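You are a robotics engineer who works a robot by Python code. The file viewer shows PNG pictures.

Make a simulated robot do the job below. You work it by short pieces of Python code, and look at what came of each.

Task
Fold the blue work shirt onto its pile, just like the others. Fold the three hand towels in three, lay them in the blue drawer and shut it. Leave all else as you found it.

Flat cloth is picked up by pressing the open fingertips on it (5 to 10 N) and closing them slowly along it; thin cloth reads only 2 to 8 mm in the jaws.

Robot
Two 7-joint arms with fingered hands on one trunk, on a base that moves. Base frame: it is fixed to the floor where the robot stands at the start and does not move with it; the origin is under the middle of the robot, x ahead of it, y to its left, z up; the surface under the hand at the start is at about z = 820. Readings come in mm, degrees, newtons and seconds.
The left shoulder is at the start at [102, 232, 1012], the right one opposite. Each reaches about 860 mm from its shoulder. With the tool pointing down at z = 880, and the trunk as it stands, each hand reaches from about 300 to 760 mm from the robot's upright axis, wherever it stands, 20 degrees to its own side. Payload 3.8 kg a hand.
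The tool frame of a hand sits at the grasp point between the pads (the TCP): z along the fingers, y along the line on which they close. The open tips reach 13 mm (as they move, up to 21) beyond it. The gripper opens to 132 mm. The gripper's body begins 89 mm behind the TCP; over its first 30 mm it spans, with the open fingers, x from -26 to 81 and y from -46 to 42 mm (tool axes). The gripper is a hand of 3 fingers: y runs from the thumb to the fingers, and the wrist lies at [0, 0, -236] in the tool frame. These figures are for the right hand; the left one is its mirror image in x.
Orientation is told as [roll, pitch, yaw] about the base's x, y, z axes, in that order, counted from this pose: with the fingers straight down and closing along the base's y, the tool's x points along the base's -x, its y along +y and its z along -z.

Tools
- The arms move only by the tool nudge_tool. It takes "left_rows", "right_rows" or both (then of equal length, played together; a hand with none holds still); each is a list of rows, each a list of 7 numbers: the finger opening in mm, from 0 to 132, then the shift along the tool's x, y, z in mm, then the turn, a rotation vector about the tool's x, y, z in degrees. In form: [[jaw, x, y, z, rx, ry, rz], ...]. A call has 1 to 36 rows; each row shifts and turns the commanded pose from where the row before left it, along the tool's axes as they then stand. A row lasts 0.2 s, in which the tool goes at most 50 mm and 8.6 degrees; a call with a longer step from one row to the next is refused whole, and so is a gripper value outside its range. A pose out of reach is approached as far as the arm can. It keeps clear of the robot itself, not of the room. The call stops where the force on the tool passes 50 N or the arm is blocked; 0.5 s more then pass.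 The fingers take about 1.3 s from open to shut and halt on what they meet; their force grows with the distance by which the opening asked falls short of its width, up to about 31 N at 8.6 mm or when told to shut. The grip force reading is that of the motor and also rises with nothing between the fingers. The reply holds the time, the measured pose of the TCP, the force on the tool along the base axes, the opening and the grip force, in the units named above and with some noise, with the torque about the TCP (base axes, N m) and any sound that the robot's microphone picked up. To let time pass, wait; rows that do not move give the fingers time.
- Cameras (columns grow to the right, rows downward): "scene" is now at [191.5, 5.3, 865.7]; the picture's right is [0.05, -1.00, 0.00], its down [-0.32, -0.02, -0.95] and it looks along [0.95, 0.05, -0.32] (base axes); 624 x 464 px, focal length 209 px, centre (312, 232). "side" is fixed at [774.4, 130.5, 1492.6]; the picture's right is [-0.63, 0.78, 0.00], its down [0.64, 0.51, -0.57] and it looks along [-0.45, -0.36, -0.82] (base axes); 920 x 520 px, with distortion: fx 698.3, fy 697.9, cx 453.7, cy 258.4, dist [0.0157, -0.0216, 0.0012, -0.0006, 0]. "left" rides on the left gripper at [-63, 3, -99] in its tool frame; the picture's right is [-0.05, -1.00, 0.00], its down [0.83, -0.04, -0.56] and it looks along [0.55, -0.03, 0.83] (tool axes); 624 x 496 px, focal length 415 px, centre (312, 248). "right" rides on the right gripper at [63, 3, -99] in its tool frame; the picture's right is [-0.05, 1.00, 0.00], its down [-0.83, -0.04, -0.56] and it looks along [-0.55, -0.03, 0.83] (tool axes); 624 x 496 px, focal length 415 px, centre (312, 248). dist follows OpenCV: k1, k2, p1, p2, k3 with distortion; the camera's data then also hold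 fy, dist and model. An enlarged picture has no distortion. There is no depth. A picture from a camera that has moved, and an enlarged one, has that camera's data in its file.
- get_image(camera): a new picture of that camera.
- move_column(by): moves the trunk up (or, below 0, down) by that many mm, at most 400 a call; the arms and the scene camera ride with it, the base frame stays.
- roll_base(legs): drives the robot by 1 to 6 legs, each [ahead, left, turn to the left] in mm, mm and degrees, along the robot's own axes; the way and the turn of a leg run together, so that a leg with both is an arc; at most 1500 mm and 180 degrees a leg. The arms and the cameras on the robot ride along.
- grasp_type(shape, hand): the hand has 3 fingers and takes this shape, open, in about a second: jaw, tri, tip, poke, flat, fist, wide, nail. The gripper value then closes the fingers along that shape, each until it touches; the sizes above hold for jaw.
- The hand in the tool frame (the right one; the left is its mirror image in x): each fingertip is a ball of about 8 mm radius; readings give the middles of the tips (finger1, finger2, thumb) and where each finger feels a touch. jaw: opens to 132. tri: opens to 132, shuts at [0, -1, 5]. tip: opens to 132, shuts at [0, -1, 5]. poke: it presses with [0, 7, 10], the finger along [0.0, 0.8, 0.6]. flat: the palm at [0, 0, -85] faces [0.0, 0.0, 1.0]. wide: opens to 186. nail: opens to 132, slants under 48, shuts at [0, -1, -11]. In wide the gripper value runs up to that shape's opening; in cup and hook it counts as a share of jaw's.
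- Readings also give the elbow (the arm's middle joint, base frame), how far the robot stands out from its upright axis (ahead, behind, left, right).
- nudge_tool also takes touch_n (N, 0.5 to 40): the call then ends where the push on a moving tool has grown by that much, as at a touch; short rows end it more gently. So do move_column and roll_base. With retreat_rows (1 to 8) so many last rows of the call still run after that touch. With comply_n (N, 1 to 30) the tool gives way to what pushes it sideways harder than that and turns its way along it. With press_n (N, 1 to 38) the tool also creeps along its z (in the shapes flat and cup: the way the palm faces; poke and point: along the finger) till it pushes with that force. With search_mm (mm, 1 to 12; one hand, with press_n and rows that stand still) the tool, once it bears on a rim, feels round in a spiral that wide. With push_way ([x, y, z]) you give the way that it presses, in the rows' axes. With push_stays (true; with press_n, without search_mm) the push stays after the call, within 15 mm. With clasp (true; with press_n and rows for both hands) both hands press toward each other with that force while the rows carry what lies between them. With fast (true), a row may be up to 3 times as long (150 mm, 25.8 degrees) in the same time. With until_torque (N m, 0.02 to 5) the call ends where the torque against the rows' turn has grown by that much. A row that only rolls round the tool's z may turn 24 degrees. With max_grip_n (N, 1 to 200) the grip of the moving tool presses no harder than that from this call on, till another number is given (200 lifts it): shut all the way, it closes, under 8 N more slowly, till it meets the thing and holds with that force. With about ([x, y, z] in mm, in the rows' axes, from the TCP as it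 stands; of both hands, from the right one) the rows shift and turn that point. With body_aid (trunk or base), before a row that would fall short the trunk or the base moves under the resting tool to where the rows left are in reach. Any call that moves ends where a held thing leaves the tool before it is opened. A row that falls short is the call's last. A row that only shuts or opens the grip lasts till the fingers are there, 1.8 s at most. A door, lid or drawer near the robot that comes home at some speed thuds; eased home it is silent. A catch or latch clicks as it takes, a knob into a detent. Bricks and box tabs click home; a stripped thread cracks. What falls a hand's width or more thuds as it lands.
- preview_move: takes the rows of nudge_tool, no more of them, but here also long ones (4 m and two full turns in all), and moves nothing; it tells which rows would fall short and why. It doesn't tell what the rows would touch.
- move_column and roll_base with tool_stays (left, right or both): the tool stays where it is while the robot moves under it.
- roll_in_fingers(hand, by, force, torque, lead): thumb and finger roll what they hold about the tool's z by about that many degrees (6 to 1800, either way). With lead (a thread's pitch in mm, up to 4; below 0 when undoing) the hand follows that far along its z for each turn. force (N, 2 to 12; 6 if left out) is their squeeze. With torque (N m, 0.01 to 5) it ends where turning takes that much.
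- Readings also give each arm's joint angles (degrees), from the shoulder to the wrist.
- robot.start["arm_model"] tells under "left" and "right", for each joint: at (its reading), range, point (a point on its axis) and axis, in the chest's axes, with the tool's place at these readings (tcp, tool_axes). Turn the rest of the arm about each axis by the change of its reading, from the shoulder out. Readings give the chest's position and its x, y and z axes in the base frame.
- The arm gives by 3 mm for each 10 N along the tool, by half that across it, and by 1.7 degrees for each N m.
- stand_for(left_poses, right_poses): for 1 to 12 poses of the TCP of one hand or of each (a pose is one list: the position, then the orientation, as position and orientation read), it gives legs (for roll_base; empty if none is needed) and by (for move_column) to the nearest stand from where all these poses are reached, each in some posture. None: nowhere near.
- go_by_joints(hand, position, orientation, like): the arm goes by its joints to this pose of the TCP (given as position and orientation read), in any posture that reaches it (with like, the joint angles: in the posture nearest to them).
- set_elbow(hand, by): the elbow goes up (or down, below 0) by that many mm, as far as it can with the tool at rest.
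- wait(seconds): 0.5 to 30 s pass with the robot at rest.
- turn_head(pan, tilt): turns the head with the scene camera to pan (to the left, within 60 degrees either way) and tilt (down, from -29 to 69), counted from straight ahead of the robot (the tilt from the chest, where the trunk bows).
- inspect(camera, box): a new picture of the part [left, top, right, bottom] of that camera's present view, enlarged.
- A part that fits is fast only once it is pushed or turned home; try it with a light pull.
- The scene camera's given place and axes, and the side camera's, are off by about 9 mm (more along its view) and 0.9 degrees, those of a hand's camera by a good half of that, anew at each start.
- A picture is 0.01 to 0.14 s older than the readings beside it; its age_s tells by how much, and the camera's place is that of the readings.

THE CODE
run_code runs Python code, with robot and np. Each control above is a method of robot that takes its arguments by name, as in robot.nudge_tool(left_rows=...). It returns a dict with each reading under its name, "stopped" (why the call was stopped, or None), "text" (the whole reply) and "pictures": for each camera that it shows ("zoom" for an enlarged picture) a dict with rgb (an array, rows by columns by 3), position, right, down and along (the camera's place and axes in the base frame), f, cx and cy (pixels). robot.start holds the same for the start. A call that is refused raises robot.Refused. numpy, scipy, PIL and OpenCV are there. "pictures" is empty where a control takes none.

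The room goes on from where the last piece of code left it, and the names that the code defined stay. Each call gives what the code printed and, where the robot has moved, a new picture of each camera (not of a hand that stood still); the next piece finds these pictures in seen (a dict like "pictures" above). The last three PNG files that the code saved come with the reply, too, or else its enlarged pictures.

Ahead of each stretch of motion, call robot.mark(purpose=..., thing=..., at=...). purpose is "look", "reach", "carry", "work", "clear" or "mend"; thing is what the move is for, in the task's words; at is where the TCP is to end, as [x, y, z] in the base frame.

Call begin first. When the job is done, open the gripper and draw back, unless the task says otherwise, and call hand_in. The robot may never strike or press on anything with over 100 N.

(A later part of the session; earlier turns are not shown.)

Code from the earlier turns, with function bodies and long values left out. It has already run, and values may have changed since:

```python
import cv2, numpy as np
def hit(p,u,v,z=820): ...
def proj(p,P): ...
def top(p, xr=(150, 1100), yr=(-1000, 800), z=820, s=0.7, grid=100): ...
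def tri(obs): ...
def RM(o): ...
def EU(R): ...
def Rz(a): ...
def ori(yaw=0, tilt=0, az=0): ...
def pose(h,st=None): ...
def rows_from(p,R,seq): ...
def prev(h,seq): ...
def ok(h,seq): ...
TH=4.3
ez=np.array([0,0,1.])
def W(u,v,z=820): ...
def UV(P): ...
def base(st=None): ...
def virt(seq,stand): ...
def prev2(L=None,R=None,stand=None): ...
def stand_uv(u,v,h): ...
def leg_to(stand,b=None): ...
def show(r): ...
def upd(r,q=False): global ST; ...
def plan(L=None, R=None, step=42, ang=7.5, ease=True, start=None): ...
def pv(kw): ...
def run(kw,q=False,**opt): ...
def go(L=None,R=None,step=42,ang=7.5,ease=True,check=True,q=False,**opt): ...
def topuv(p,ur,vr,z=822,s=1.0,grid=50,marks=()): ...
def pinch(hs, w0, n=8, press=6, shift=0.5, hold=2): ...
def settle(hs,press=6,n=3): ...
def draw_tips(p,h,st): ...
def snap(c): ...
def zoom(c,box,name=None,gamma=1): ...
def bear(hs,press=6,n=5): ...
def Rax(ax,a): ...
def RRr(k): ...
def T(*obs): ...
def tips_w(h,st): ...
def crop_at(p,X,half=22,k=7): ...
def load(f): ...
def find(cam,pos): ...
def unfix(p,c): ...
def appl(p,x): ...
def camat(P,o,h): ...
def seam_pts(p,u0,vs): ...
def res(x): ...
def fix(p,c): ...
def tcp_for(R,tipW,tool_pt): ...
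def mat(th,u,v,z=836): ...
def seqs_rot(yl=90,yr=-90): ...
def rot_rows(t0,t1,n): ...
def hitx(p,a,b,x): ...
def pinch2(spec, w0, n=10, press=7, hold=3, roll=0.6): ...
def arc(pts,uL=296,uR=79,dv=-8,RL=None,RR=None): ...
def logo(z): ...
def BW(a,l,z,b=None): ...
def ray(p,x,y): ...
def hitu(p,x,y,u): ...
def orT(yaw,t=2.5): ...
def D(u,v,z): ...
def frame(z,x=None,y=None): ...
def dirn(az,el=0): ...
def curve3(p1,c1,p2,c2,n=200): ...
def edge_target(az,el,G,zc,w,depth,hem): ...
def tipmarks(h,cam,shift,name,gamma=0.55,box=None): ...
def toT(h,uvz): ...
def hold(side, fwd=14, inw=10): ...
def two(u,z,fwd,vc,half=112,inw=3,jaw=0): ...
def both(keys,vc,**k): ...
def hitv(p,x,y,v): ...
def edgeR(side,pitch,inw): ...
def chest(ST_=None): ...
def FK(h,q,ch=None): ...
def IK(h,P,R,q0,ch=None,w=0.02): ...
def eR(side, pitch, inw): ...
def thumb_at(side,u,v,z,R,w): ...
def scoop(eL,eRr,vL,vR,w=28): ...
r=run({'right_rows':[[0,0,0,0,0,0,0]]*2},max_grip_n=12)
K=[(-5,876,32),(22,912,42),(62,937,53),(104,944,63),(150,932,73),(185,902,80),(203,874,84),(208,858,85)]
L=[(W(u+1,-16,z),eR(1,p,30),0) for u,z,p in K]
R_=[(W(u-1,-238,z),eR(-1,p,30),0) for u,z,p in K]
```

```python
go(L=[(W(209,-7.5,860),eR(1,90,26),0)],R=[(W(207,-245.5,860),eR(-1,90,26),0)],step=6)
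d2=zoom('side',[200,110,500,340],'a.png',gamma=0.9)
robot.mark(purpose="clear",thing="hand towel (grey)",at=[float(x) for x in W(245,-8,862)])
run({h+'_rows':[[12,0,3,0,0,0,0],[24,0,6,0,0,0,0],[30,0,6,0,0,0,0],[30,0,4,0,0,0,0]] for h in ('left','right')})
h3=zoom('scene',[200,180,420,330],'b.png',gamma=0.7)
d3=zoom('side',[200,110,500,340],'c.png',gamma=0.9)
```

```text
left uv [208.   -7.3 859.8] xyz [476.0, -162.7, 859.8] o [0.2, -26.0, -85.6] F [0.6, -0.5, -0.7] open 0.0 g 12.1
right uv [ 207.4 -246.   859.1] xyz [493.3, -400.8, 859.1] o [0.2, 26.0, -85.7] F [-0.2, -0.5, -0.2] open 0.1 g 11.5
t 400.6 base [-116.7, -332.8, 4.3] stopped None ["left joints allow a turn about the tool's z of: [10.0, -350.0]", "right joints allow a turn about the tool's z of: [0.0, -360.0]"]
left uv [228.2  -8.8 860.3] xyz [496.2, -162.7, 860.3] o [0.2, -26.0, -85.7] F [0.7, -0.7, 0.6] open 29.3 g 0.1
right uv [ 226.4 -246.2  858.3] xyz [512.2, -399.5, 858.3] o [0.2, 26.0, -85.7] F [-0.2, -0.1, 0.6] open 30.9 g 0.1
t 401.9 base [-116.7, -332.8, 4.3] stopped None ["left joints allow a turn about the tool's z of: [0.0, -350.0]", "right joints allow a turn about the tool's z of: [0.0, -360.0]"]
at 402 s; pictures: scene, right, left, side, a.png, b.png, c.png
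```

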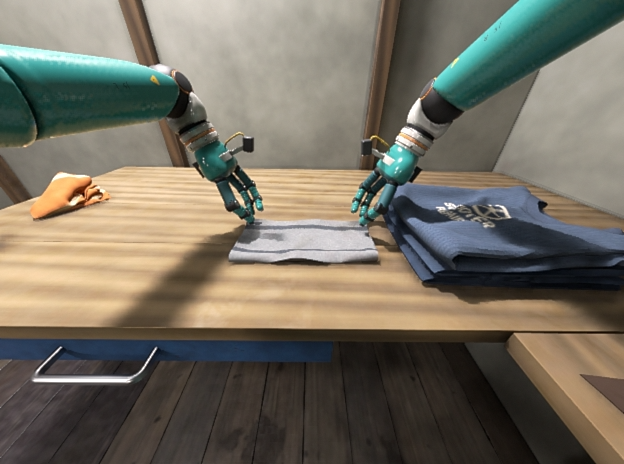

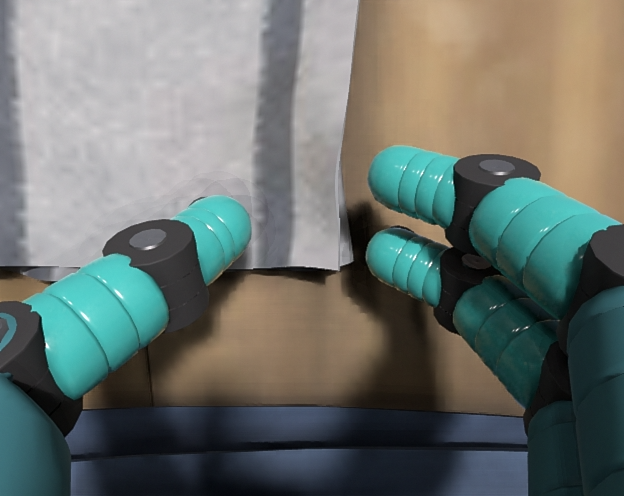

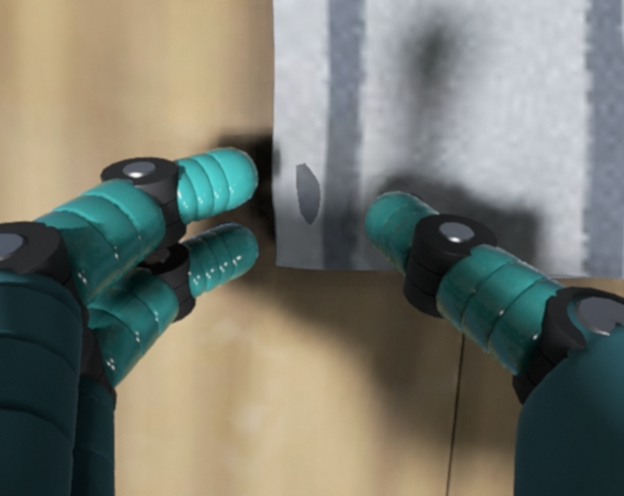

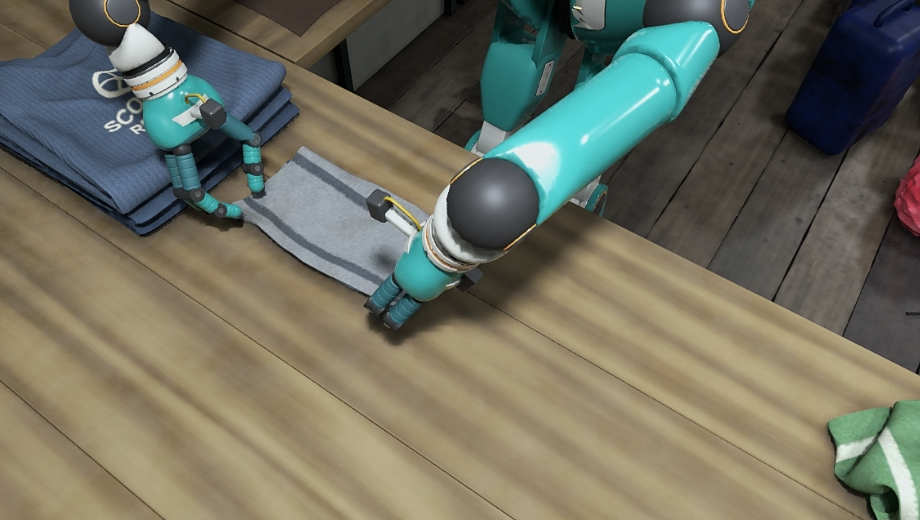

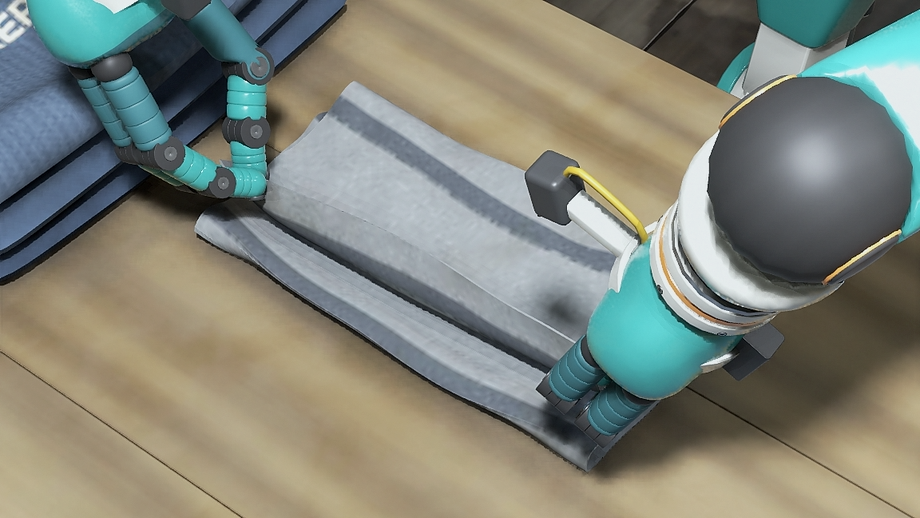

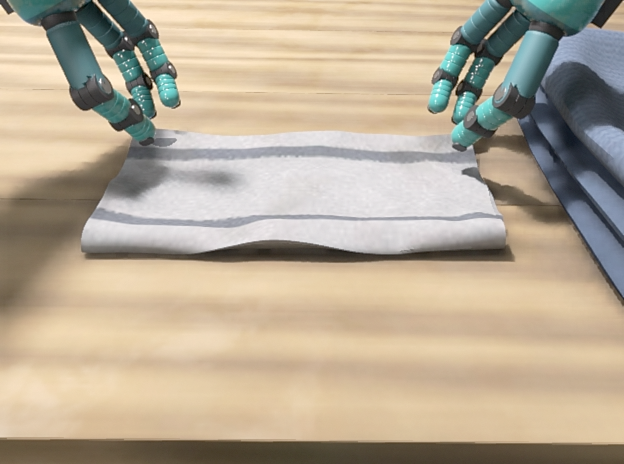

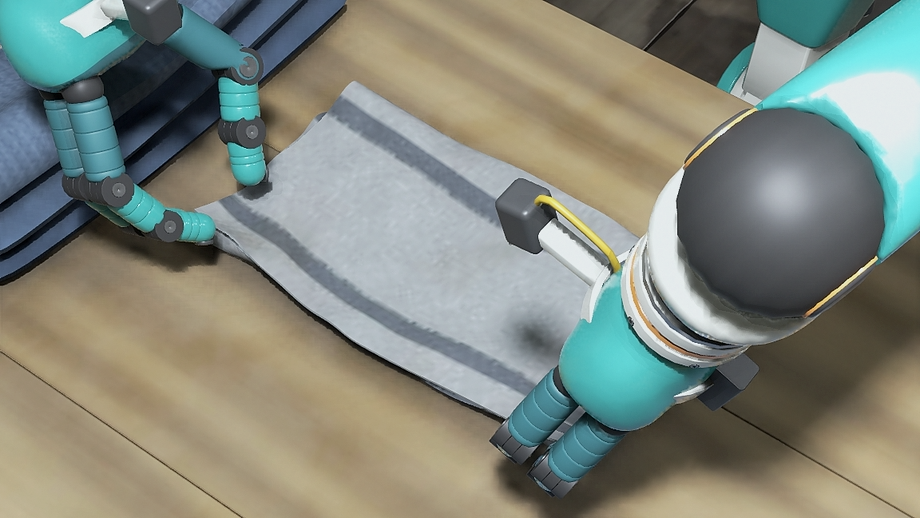

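```python
st=stand_uv(-400,165,TH); dv=290
robot.mark(purpose="reach",thing="hand towel (green)",at=[float(x) for x in W(82,462,930)])
Rp=orT(41,2)
L=[(W(215,-5,900),eR(1,84,24),32),(W(170,40,965),ori(TH-45,15,TH-30),40),(W(90,445-dv,985),ori(TH+20,6,TH),46)]
R_=[(W(214,-243,905),eR(-1,84,24),32),(W(185,-250,980),frame(dirn(65,-55),x=D(0,0.6,1)),30),(W(150,-270,1060),frame(dirn(62,-25),x=ez),26)]
go(L=L,R=R_,q=True)
s0=snap('side'); topuv(s0,(-80,330),(-330,80),z=832,s=2,grid=50).save('c.png')
upd(robot.roll_base(legs=[leg_to(st)]))
l1=zoom('left',[0,0,624,496],'a.png',gamma=1.0)
```

```text
left uv [ 87.3 453.8 984.1] xyz [321.0, 288.1, 984.1] o [-2.0, -5.9, 24.4] F [0.3, 0.4, 0.6] open 44.1 g 0.1
right uv [ 146.4   27.1 1060.6] xyz [412.0, -133.0, 1060.6] o [-0.3, 64.9, -114.1] F [0.1, -0.5, 0.0] open 25.5 g 0.0
t 409.2 base [-144.3, -36.3, 4.0] stopped None []
at 409 s; pictures: scene, right, left, side, c.png, a.png
```

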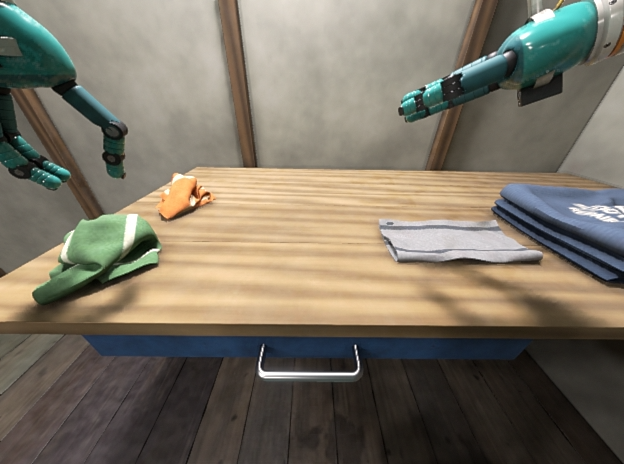

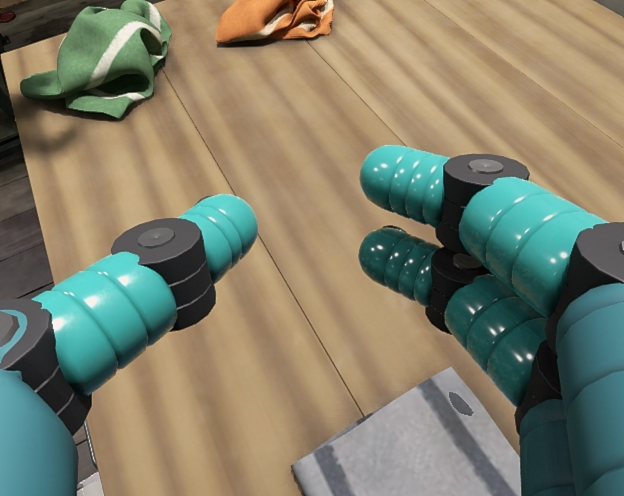

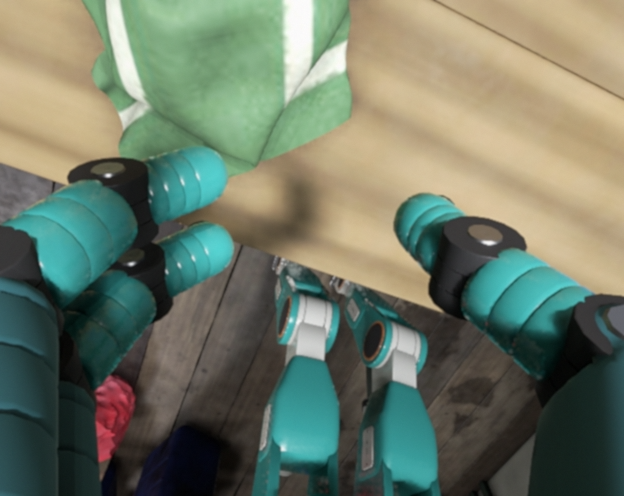

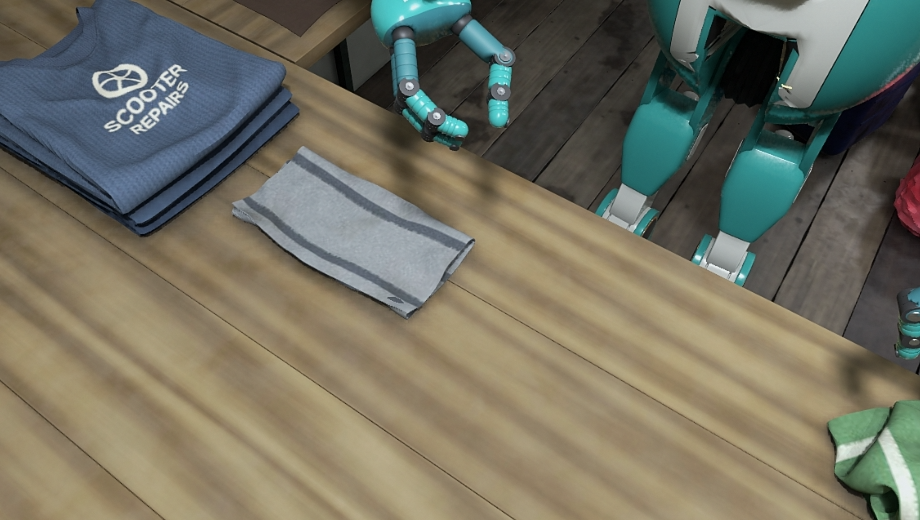

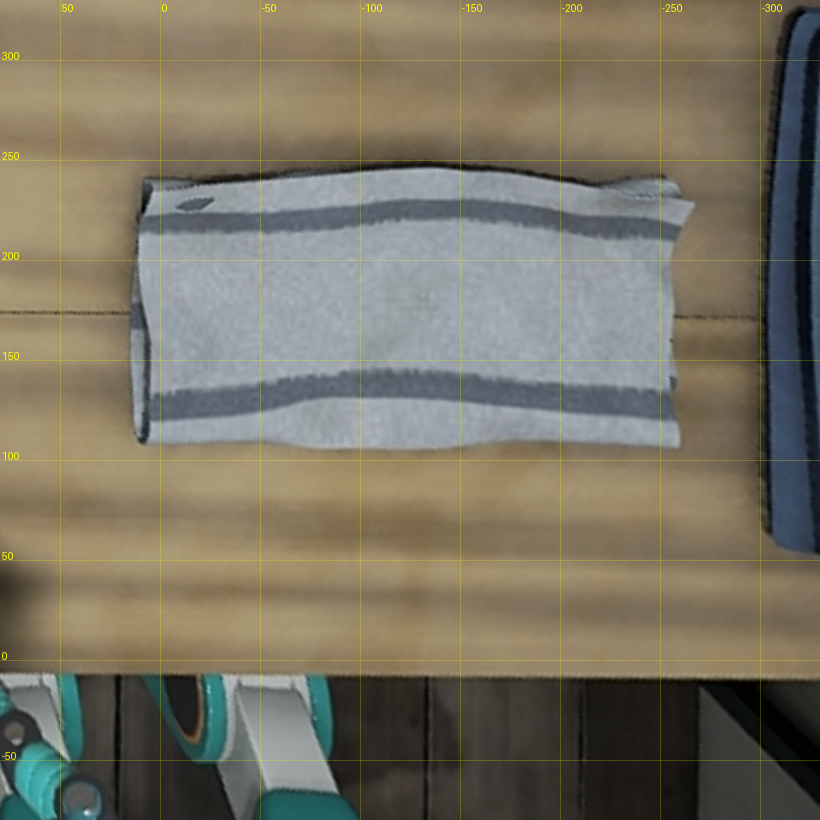

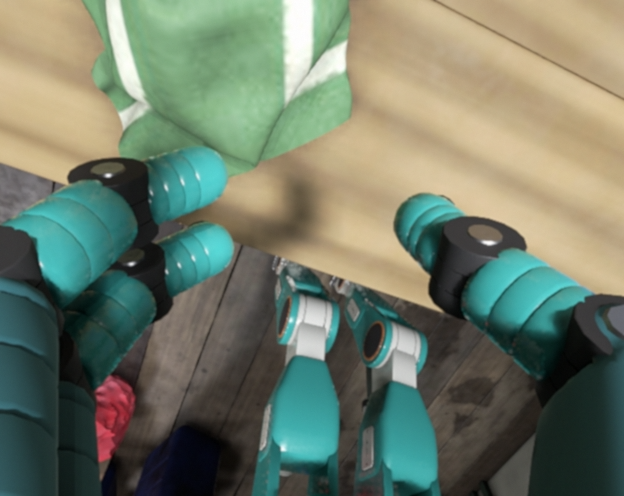

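```python
r1=zoom('right',[50,50,180,150],'a.png',gamma=0.8)
h1=zoom('scene',[85,235,175,300],'b.png',gamma=0.8)
l1=zoom('left',[220,10,400,180],'c.png',gamma=1.2)
```

```text
at 409 s; pictures: a.png, b.png, c.png
```

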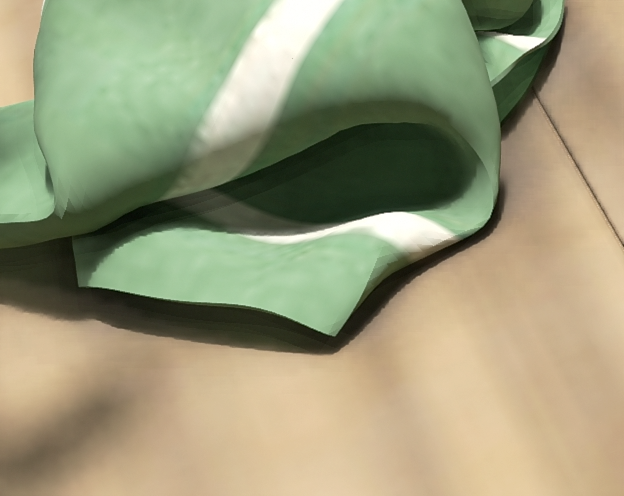

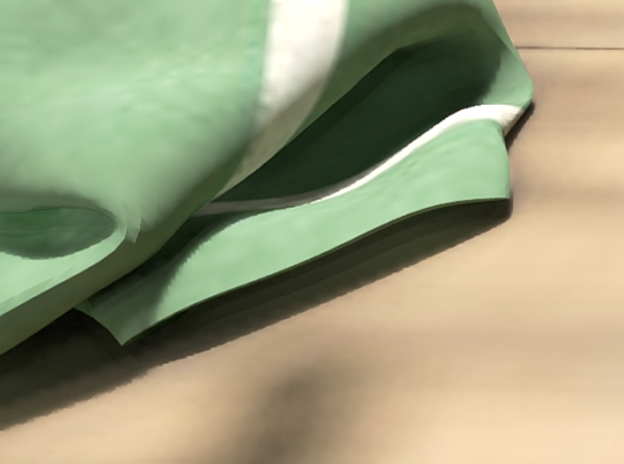

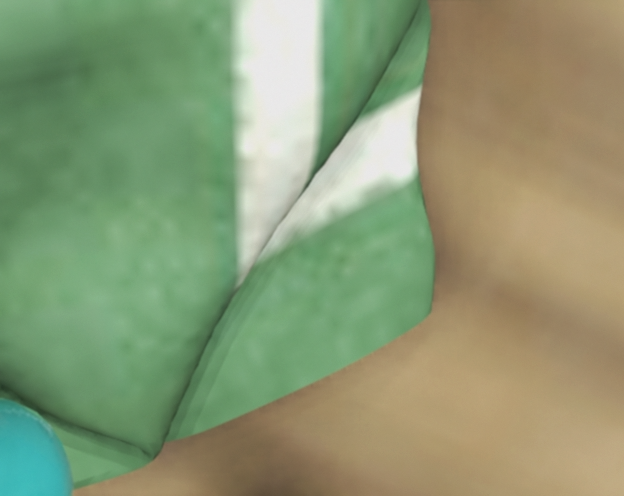

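```python
Rp=orT(22,2)
robot.mark(purpose="reach",thing="hand towel (green)",at=[float(x) for x in W(96,443,836)])
go(L=[(W(102,424,900),Rp,36),(W(103,423,858),Rp,36),(W(97,441,848),Rp,38)],step=22)
l1=zoom('left',[0,0,624,496],'a.png',gamma=1.0)
r1=zoom('right',[20,0,220,160],'b.png',gamma=0.8)
```

```text
left uv [ 96.5 439.7 847.4] xyz [331.3, 274.7, 847.4] o [2.0, 0.0, 26.0] F [0.1, -0.2, -0.1] open 38.1 g 0.0
right uv [ 146.4   26.8 1060.6] xyz [412.0, -133.3, 1060.6] o [-0.3, 64.9, -114.2] F [-0.1, 0.3, -0.3] open 25.5 g 0.0
t 411.3 base [-144.3, -36.1, 4.0] stopped None ["left joints allow a turn about the tool's z of: [140.0, -210.0]"]
at 411 s; pictures: scene, left, side, a.png, b.png
```

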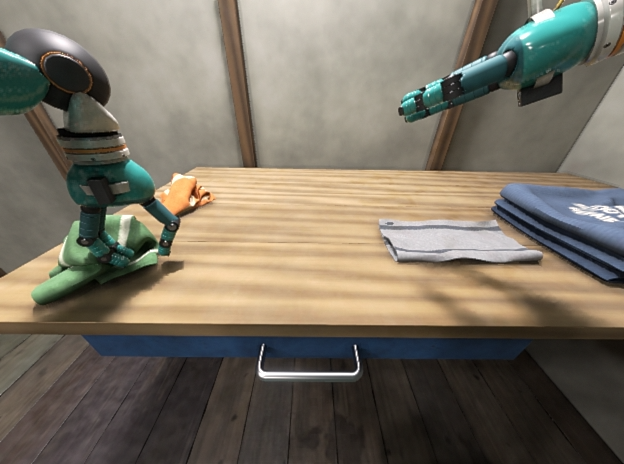

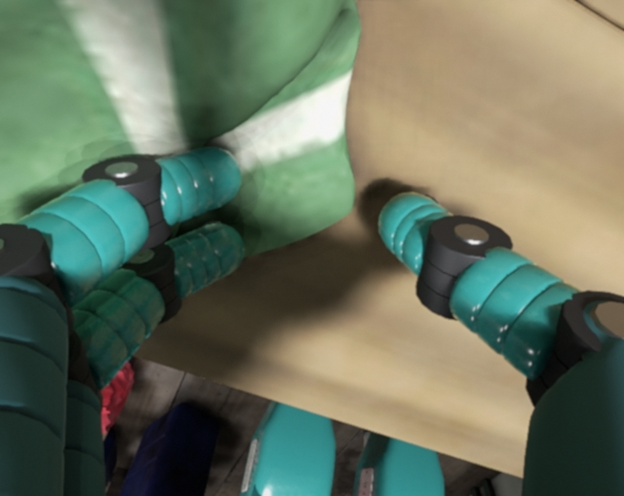

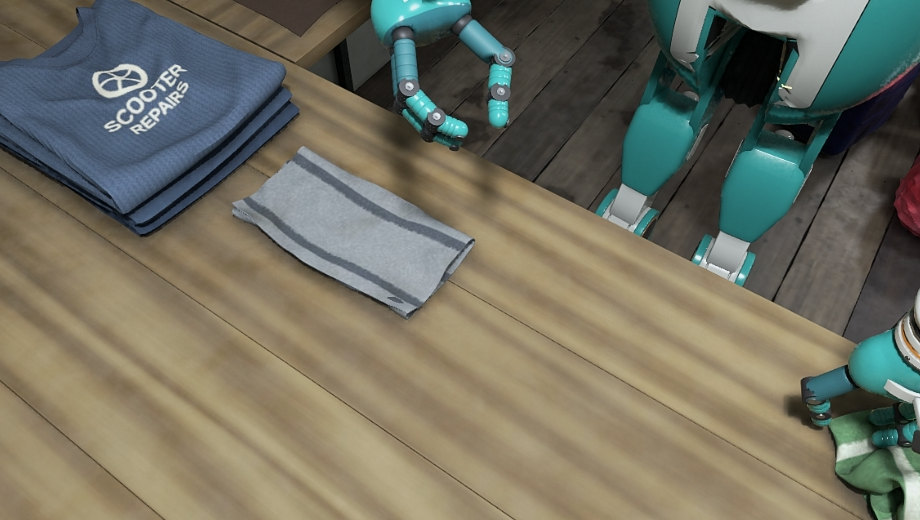

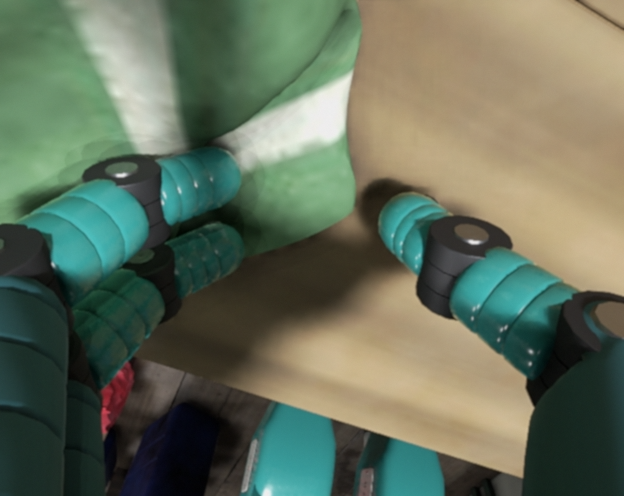

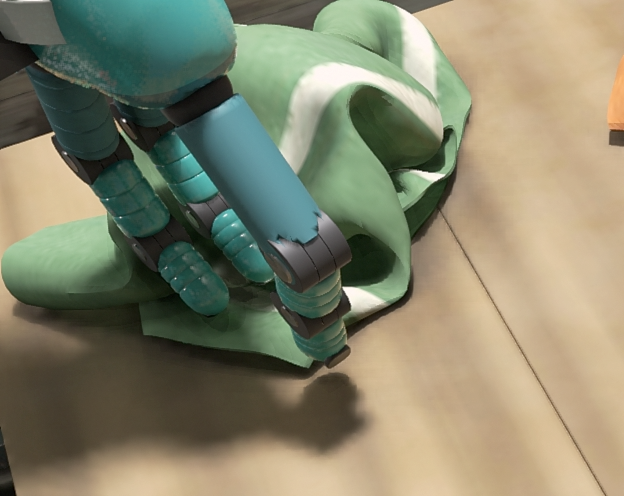

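```python
Rp=orT(22,5)
go(L=[(W(99,443,841),Rp,38)],step=8,q=True,max_grip_n=16)
bear(['left'],6,n=3)
robot.mark(purpose="work",thing="hand towel (green)",at=[float(x) for x in W(99,440,833)])
pinch2({'left':-4},38,n=8,press=6)
l1=zoom('left',[120,60,520,380],'a.png',gamma=1.0)
r1=zoom('right',[20,0,220,160],'b.png',gamma=0.8)
```

```text
left uv [ 99.6 443.1 836.7] xyz [334.1, 278.3, 836.7] o [4.7, -0.2, 26.5] F [-0.4, 0.1, 3.9] open 38.1 g 0.1
right uv [ 146.3   26.7 1060.7] xyz [411.9, -133.4, 1060.7] o [-0.3, 64.9, -114.1] F [-0.5, -0.3, 1.4] open 25.5 g 0.1
t 412.9 base [-144.3, -36.2, 4.0] stopped None ["left joints allow a turn about the tool's z of: [140.0, -210.0]"]
left uv [100.3 440.7 832.4] xyz [335.0, 276.0, 832.4] o [7.2, -0.2, 26.6] F [-0.6, 1.6, 6.0] open 8.9 g 15.5
right uv [ 146.2   26.8 1060.3] xyz [411.8, -133.3, 1060.3] o [-0.4, 64.9, -114.2] F [-0.3, 0.4, -0.7] open 25.5 g 0.1
t 416.9 base [-144.2, -36.2, 4.0] stopped None ["left joints allow a turn about the tool's z of: [140.0, -210.0]"]
{'left': [[-12.7, 8.7, 2.5], [12.3, 8.6, 3.5], [-0.2, -6.6, 1.0]]}
at 417 s; pictures: scene, left, side, a.png, b.png
```

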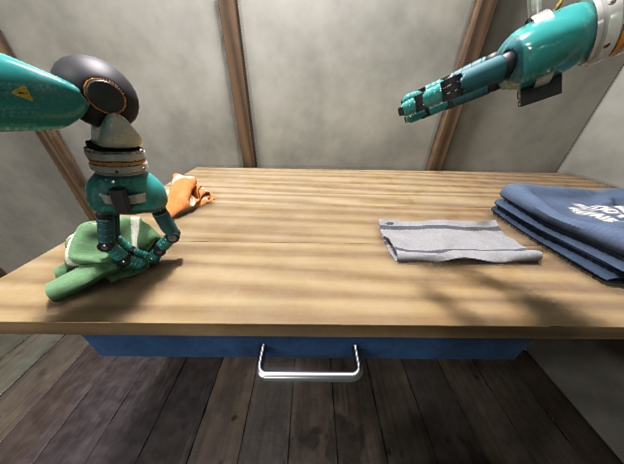

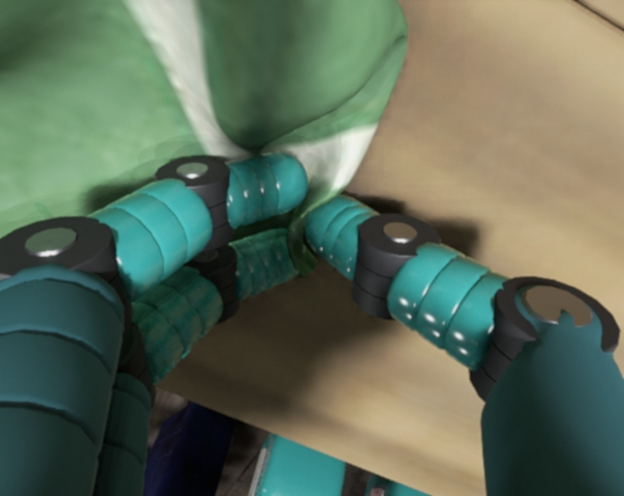

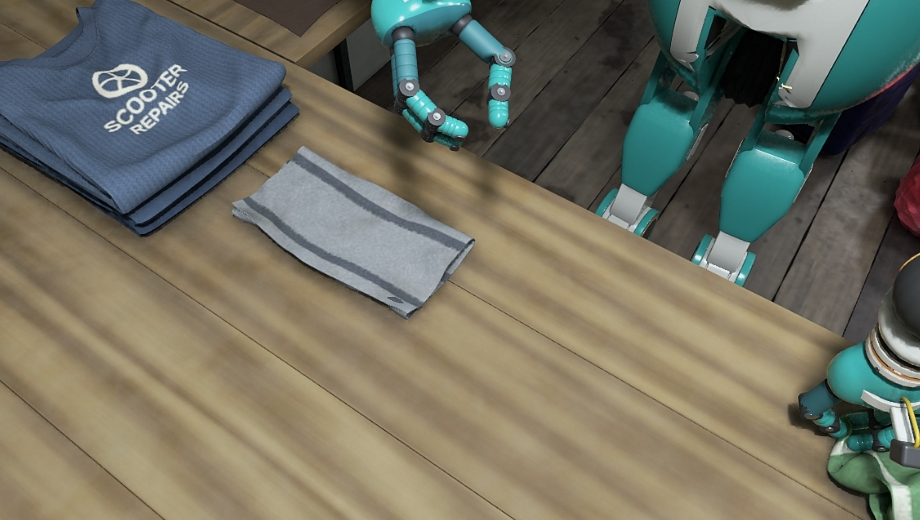

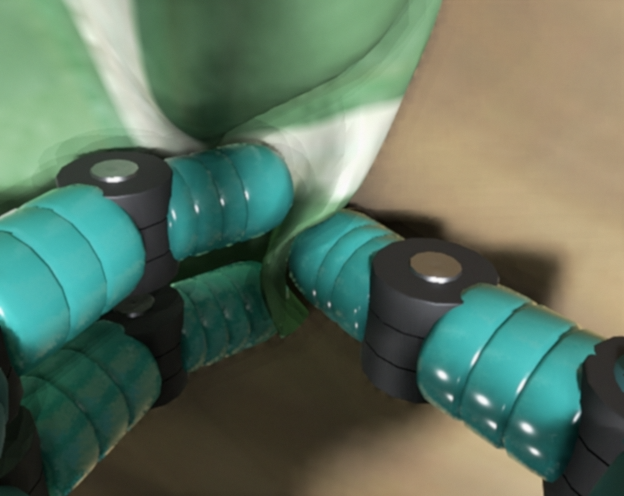

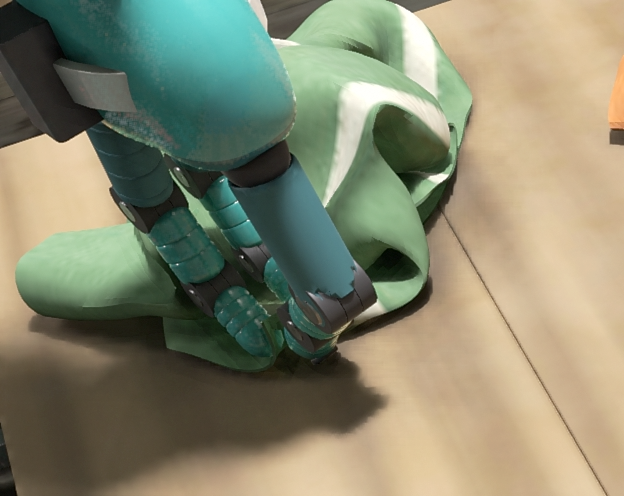

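```python
robot.mark(purpose="carry",thing="hand towel (green)",at=[float(x) for x in W(130,215,1305)])
go(L=[(W(102,436,900),orT(22,3),0),(W(110,400,1080),ori(TH+22,8,TH-10),0),(W(124,290,1250),ori(TH+22,18,TH-20),0),(W(130,215,1305),ori(TH+22,22,TH-20),0)],step=30)
upd(robot.turn_head(pan=0,tilt=6),q=True)
h1=zoom('scene',[170,40,400,430],'a.png',gamma=0.6)
```

```text
left uv [ 132.2  213.9 1302.1] xyz [383.8, 52.2, 1302.1] o [-14.6, -16.0, 28.2] F [-0.1, 0.7, 0.0] open 7.6 g 16.5
right uv [ 146.3   26.9 1060.4] xyz [411.9, -133.2, 1060.4] o [-0.4, 64.9, -114.2] F [-0.2, 0.2, 0.5] open 25.5 g 0.1
t 421.2 base [-144.3, -36.1, 4.0] stopped None ["left joints allow a turn about the tool's z of: [160.0, -180.0]"]
at 423 s; pictures: scene, left, side, a.png
```

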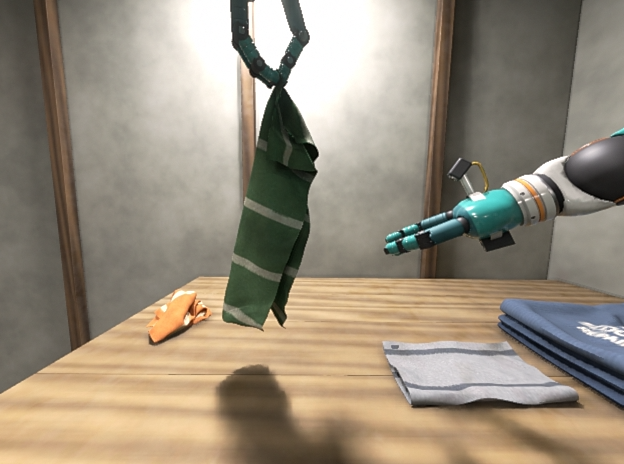

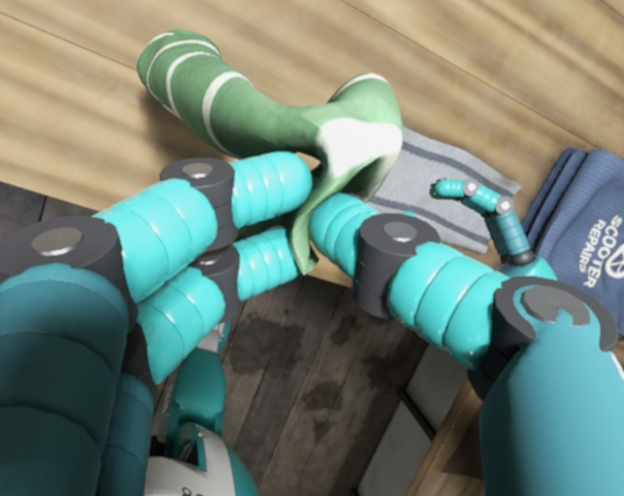

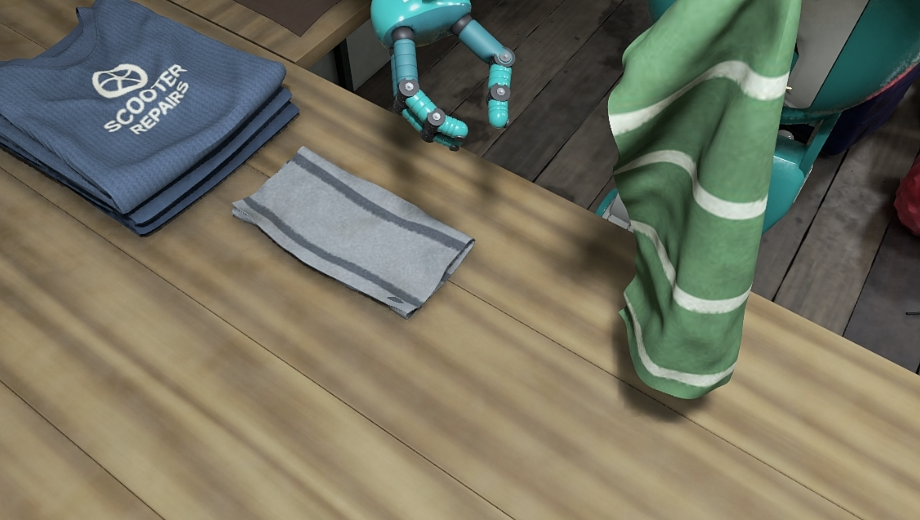

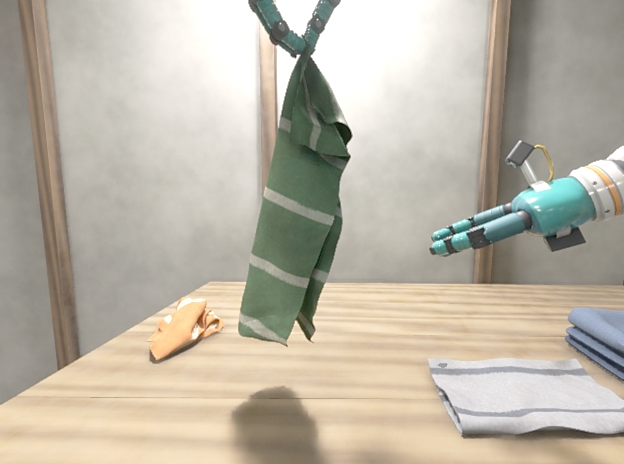

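```python
h1=zoom('scene',[225,80,355,195],'a.png',gamma=0.55)
d1=zoom('side',[570,0,830,160],'b.png',gamma=0.9)
```

```text
at 426 s; pictures: a.png, b.png
```

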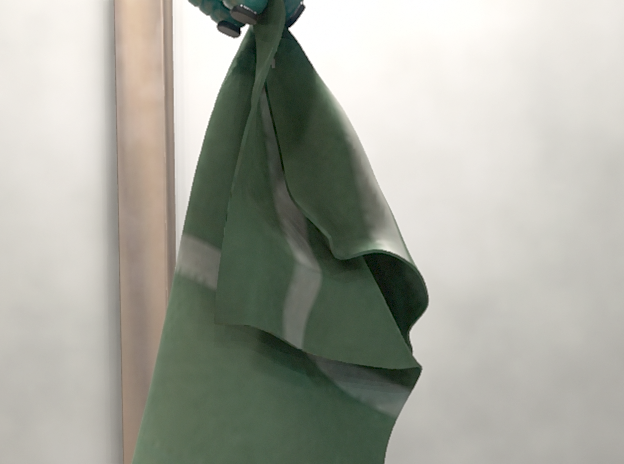

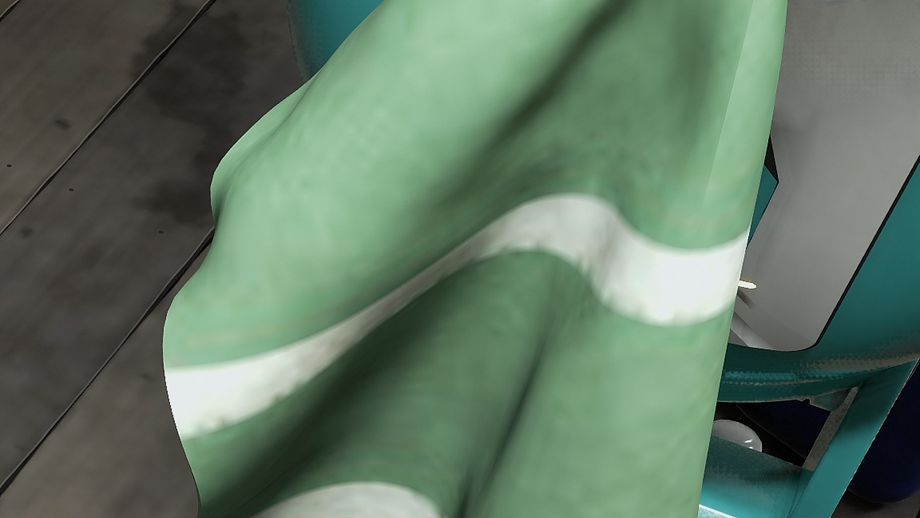

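```python
RRh=frame(dirn(58,-15),x=ez)
robot.mark(purpose="reach",thing="hand towel (green)",at=[float(x) for x in W(115,180,1130)])
go(L=[(W(140,215,1295),ori(TH+65,20,TH-20),0),(W(148,215,1275),ori(TH+110,18,TH-20),0),(W(150,215,1232),ori(TH+122,16,TH-20),0)],
   R=[(W(125,45,1090),frame(dirn(60,-20),x=ez),26),(W(95,75,1120),RRh,26),(W(80,95,1128),RRh,26)],step=16,ang=5)
h1=zoom('scene',[215,115,375,260],'a.png',gamma=0.55)
r1=zoom('right',[120,0,520,320],'b.png',gamma=0.7)
```

```text
left uv [ 149.3  214.7 1233.2] xyz [400.8, 54.3, 1233.2] o [-9.8, 12.7, 125.4] F [-0.2, -0.2, -0.5] open 6.1 g 16.2
right uv [  79.5   95.5 1127.8] xyz [340.1, -69.8, 1127.8] o [0.1, 75.0, -117.5] F [-0.3, 0.1, 1.2] open 25.5 g 0.0
t 431.3 base [-144.3, -36.2, 4.0] stopped None ["left joints allow a turn about the tool's z of: [250.0, -80.0]", "right joints allow a turn about the tool's z of: [70.0, -360.0]"]
at 431 s; pictures: scene, right, left, side, a.png, b.png
```

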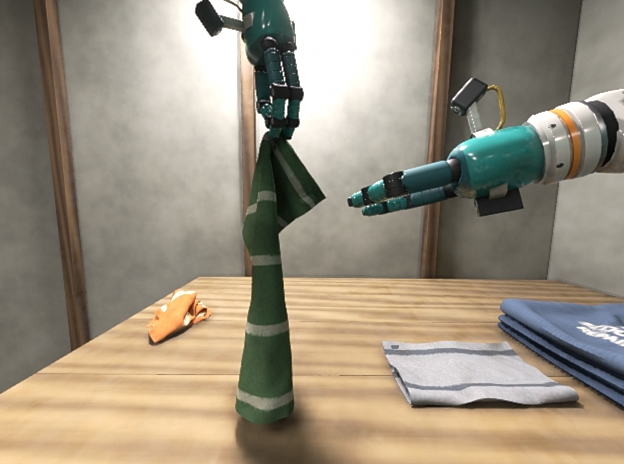

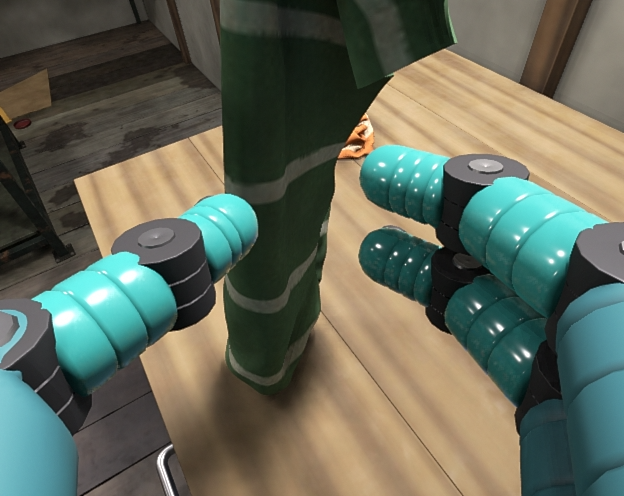

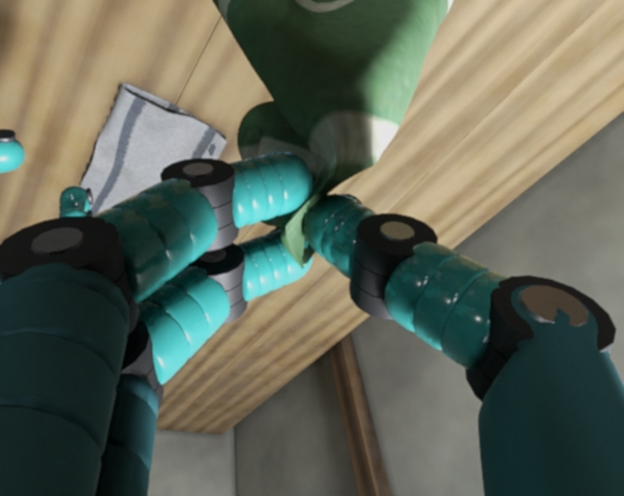

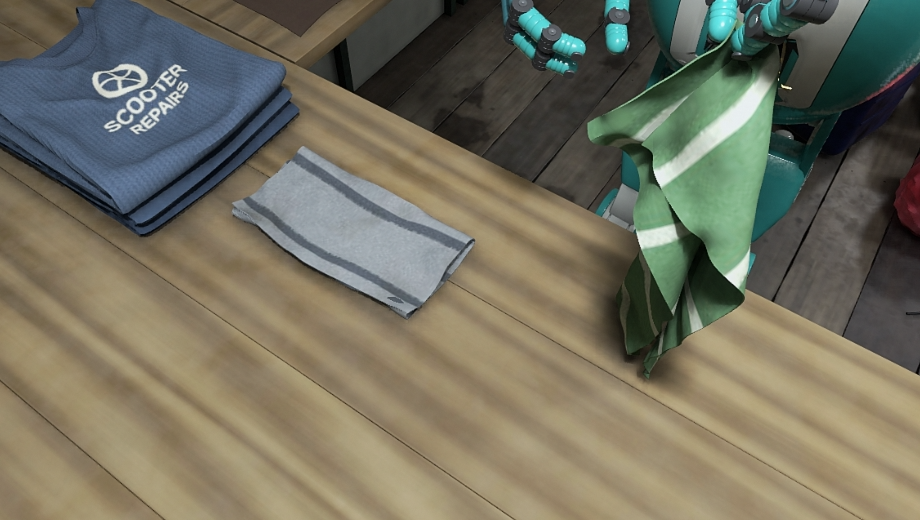

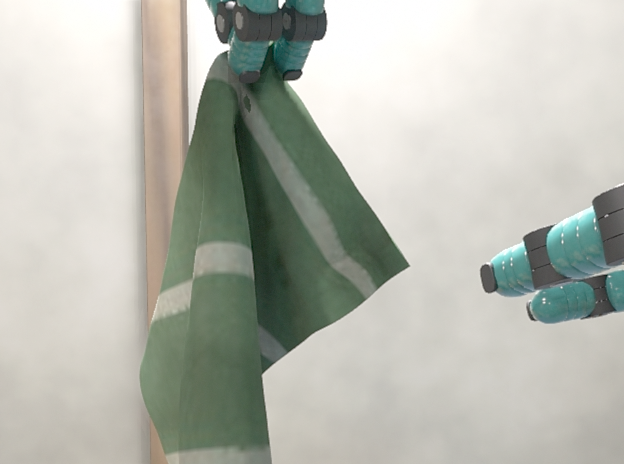

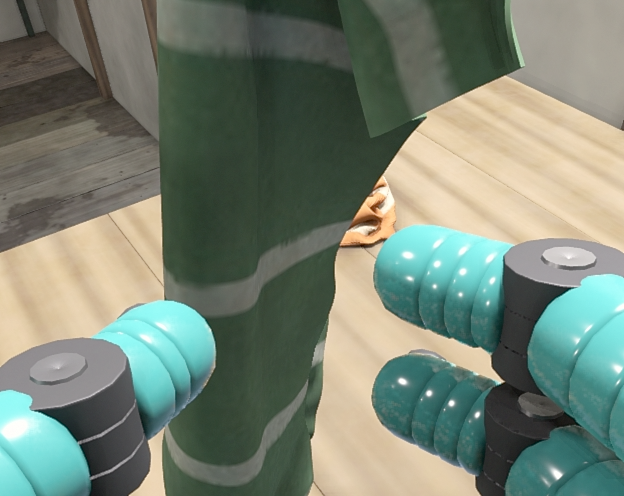

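```python
h1=zoom('scene',[265,150,355,235],'a.png',gamma=0.55)
r1=zoom('right',[300,0,480,144],'b.png',gamma=0.6)
d1=zoom('side',[570,40,770,200],'c.png',gamma=0.9)
```

```text
at 432 s; pictures: a.png, b.png, c.png
```

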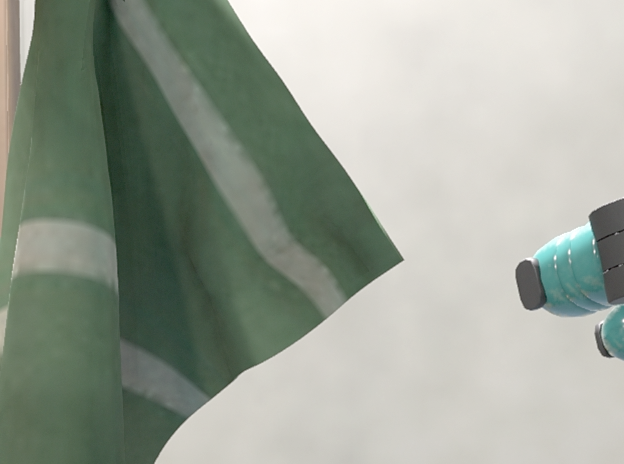

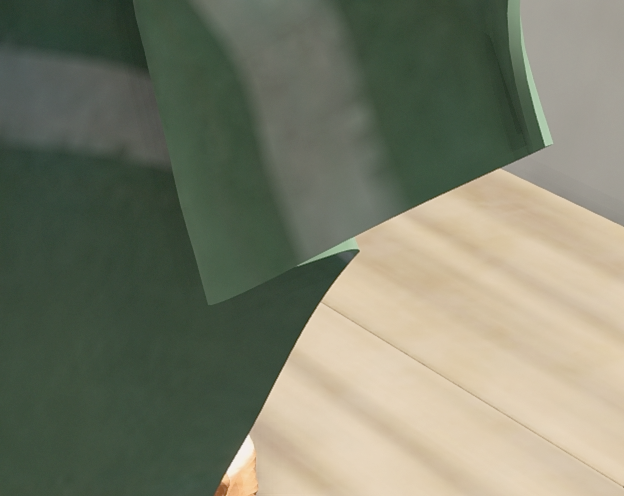

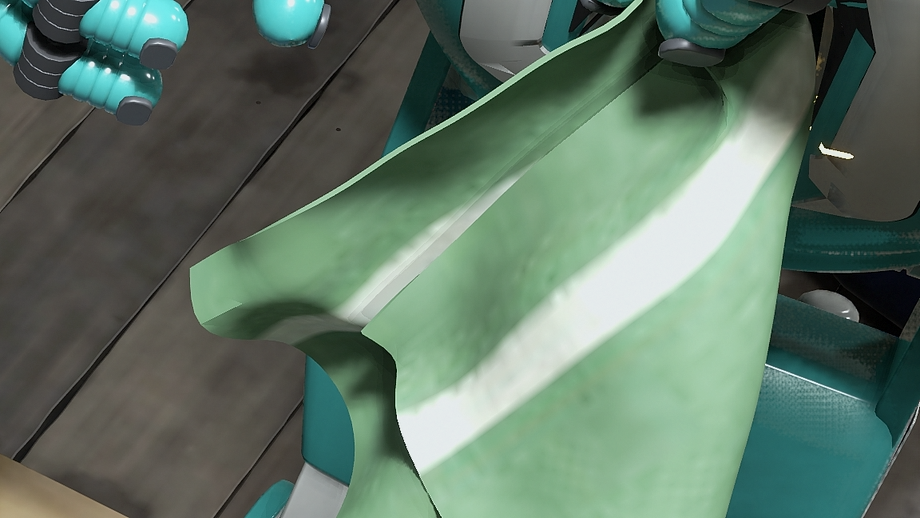

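```python
print('A',T((h1,403,261),(r1,550,146)),T((d1,192,268),(r1,550,146)),T((d1,192,268),(h1,403,261)))
print('fold',T((h1,243,372),(r1,210,304)))
print('stripe',T((h1,346,301),(r1,405,212)),T((h1,326,316),(r1,305,262)))
print(curve3(r1,[(540,115),(525,70),(515,10)],h1,[(403,261),(370,208),(335,160),(290,95),(230,0)]))
print(curve3(d1,[(230,247),(300,212),(400,150),(500,92)],h1,[(403,261),(370,208),(335,160),(290,95),(230,0)]))
```

```text
A (array([ 174.3,  137.5, 1135.5]), array([0.4, 0.4])) (array([ 170.8,  136.8, 1137.6]), array([1.5, 1.5])) (array([ 167.3,  137.4, 1135.1]), array([0.4, 0.4]))
fold (array([ 166.9,  187.3, 1100.6]), array([0.9, 0.9]))
stripe (array([ 171.8,  155.5, 1123. ]), array([0., 0.])) (array([ 161.8,  161.5, 1118. ]), array([0.4, 0.4]))
[[ 173.7  139.5 1138.6    0. ]
 [ 173.   142.  1142.6    0. ]
 [ 173.3  145.1 1147.6    0.1]]
[[ 167.5  144.6 1145.9    0. ]
 [ 173.8  159.8 1168.8    0. ]
 [ 173.   176.1 1192.8    0. ]
 [ 173.4  190.5 1214.7    0.7]]
at 432 s; pictures: none, as the robot has not moved
```

```python
o=np.array(d1['position']); d=ray(d1,362,330); G=pose('left')[0]
ts=np.linspace(300,700,401); ds=[np.linalg.norm(o+t*d-G) for t in ts]
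for rr in (105,115,125): 
    i=np.where(np.diff(np.sign(np.array(ds)-rr)))[0]; print(rr,[np.round(UV(o+ts[k]*d)) for k in i])
Rr=frame(D(0.12,0.83,-0.52),x=D(0,0.55,0.83))
c=W(169,161,1146)
print(pv(plan(R=[(c-75*Rr[:,2],Rr,24),(c,Rr,24)],step=20)))
# hand-to-hand clearance: right camera vs left fingers
print(np.round(UV(c+Rr@np.array([75,3,-99.]))),np.round(UV(G)),np.round(UV(G+pose('left')[1]@np.array([0,0,-110.]))))
```

```text
105 [array([ 253.,  199., 1223.]), array([ 165.,  178., 1137.])]
115 [array([ 264.,  201., 1234.]), array([ 154.,  175., 1126.])]
125 [array([ 274.,  204., 1243.]), array([ 144.,  172., 1116.])]
every row is in reach
[ 160.  117. 1262.] [ 149.  215. 1233.] [ 121.  225. 1339.]
at 432 s; pictures: scene, side
```

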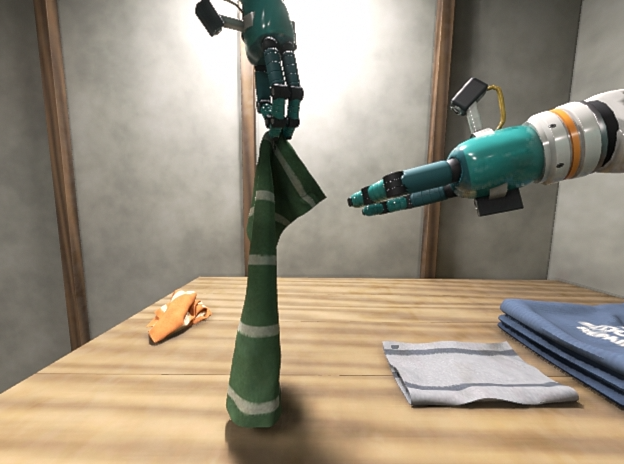

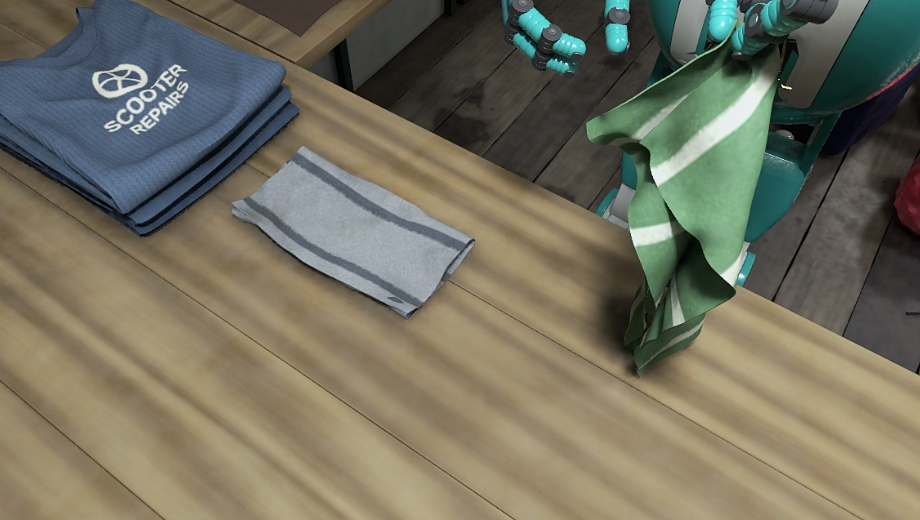

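```python
c=W(171,158,1146)
go(R=[(c-95*Rr[:,2]+D(-25,0,-12),frame(D(0.25,0.85,-0.42),x=D(0,0.4,0.9)),24),(c-45*Rr[:,2],Rr,24),(c,Rr,24)],step=20,q=True)
r1=zoom('right',[120,40,520,360],'a.png',gamma=0.6)
d1=zoom('side',[550,40,750,200],'b.png',gamma=0.9)
```

```text
at 435 s; pictures: scene, right, side, a.png, b.png
```

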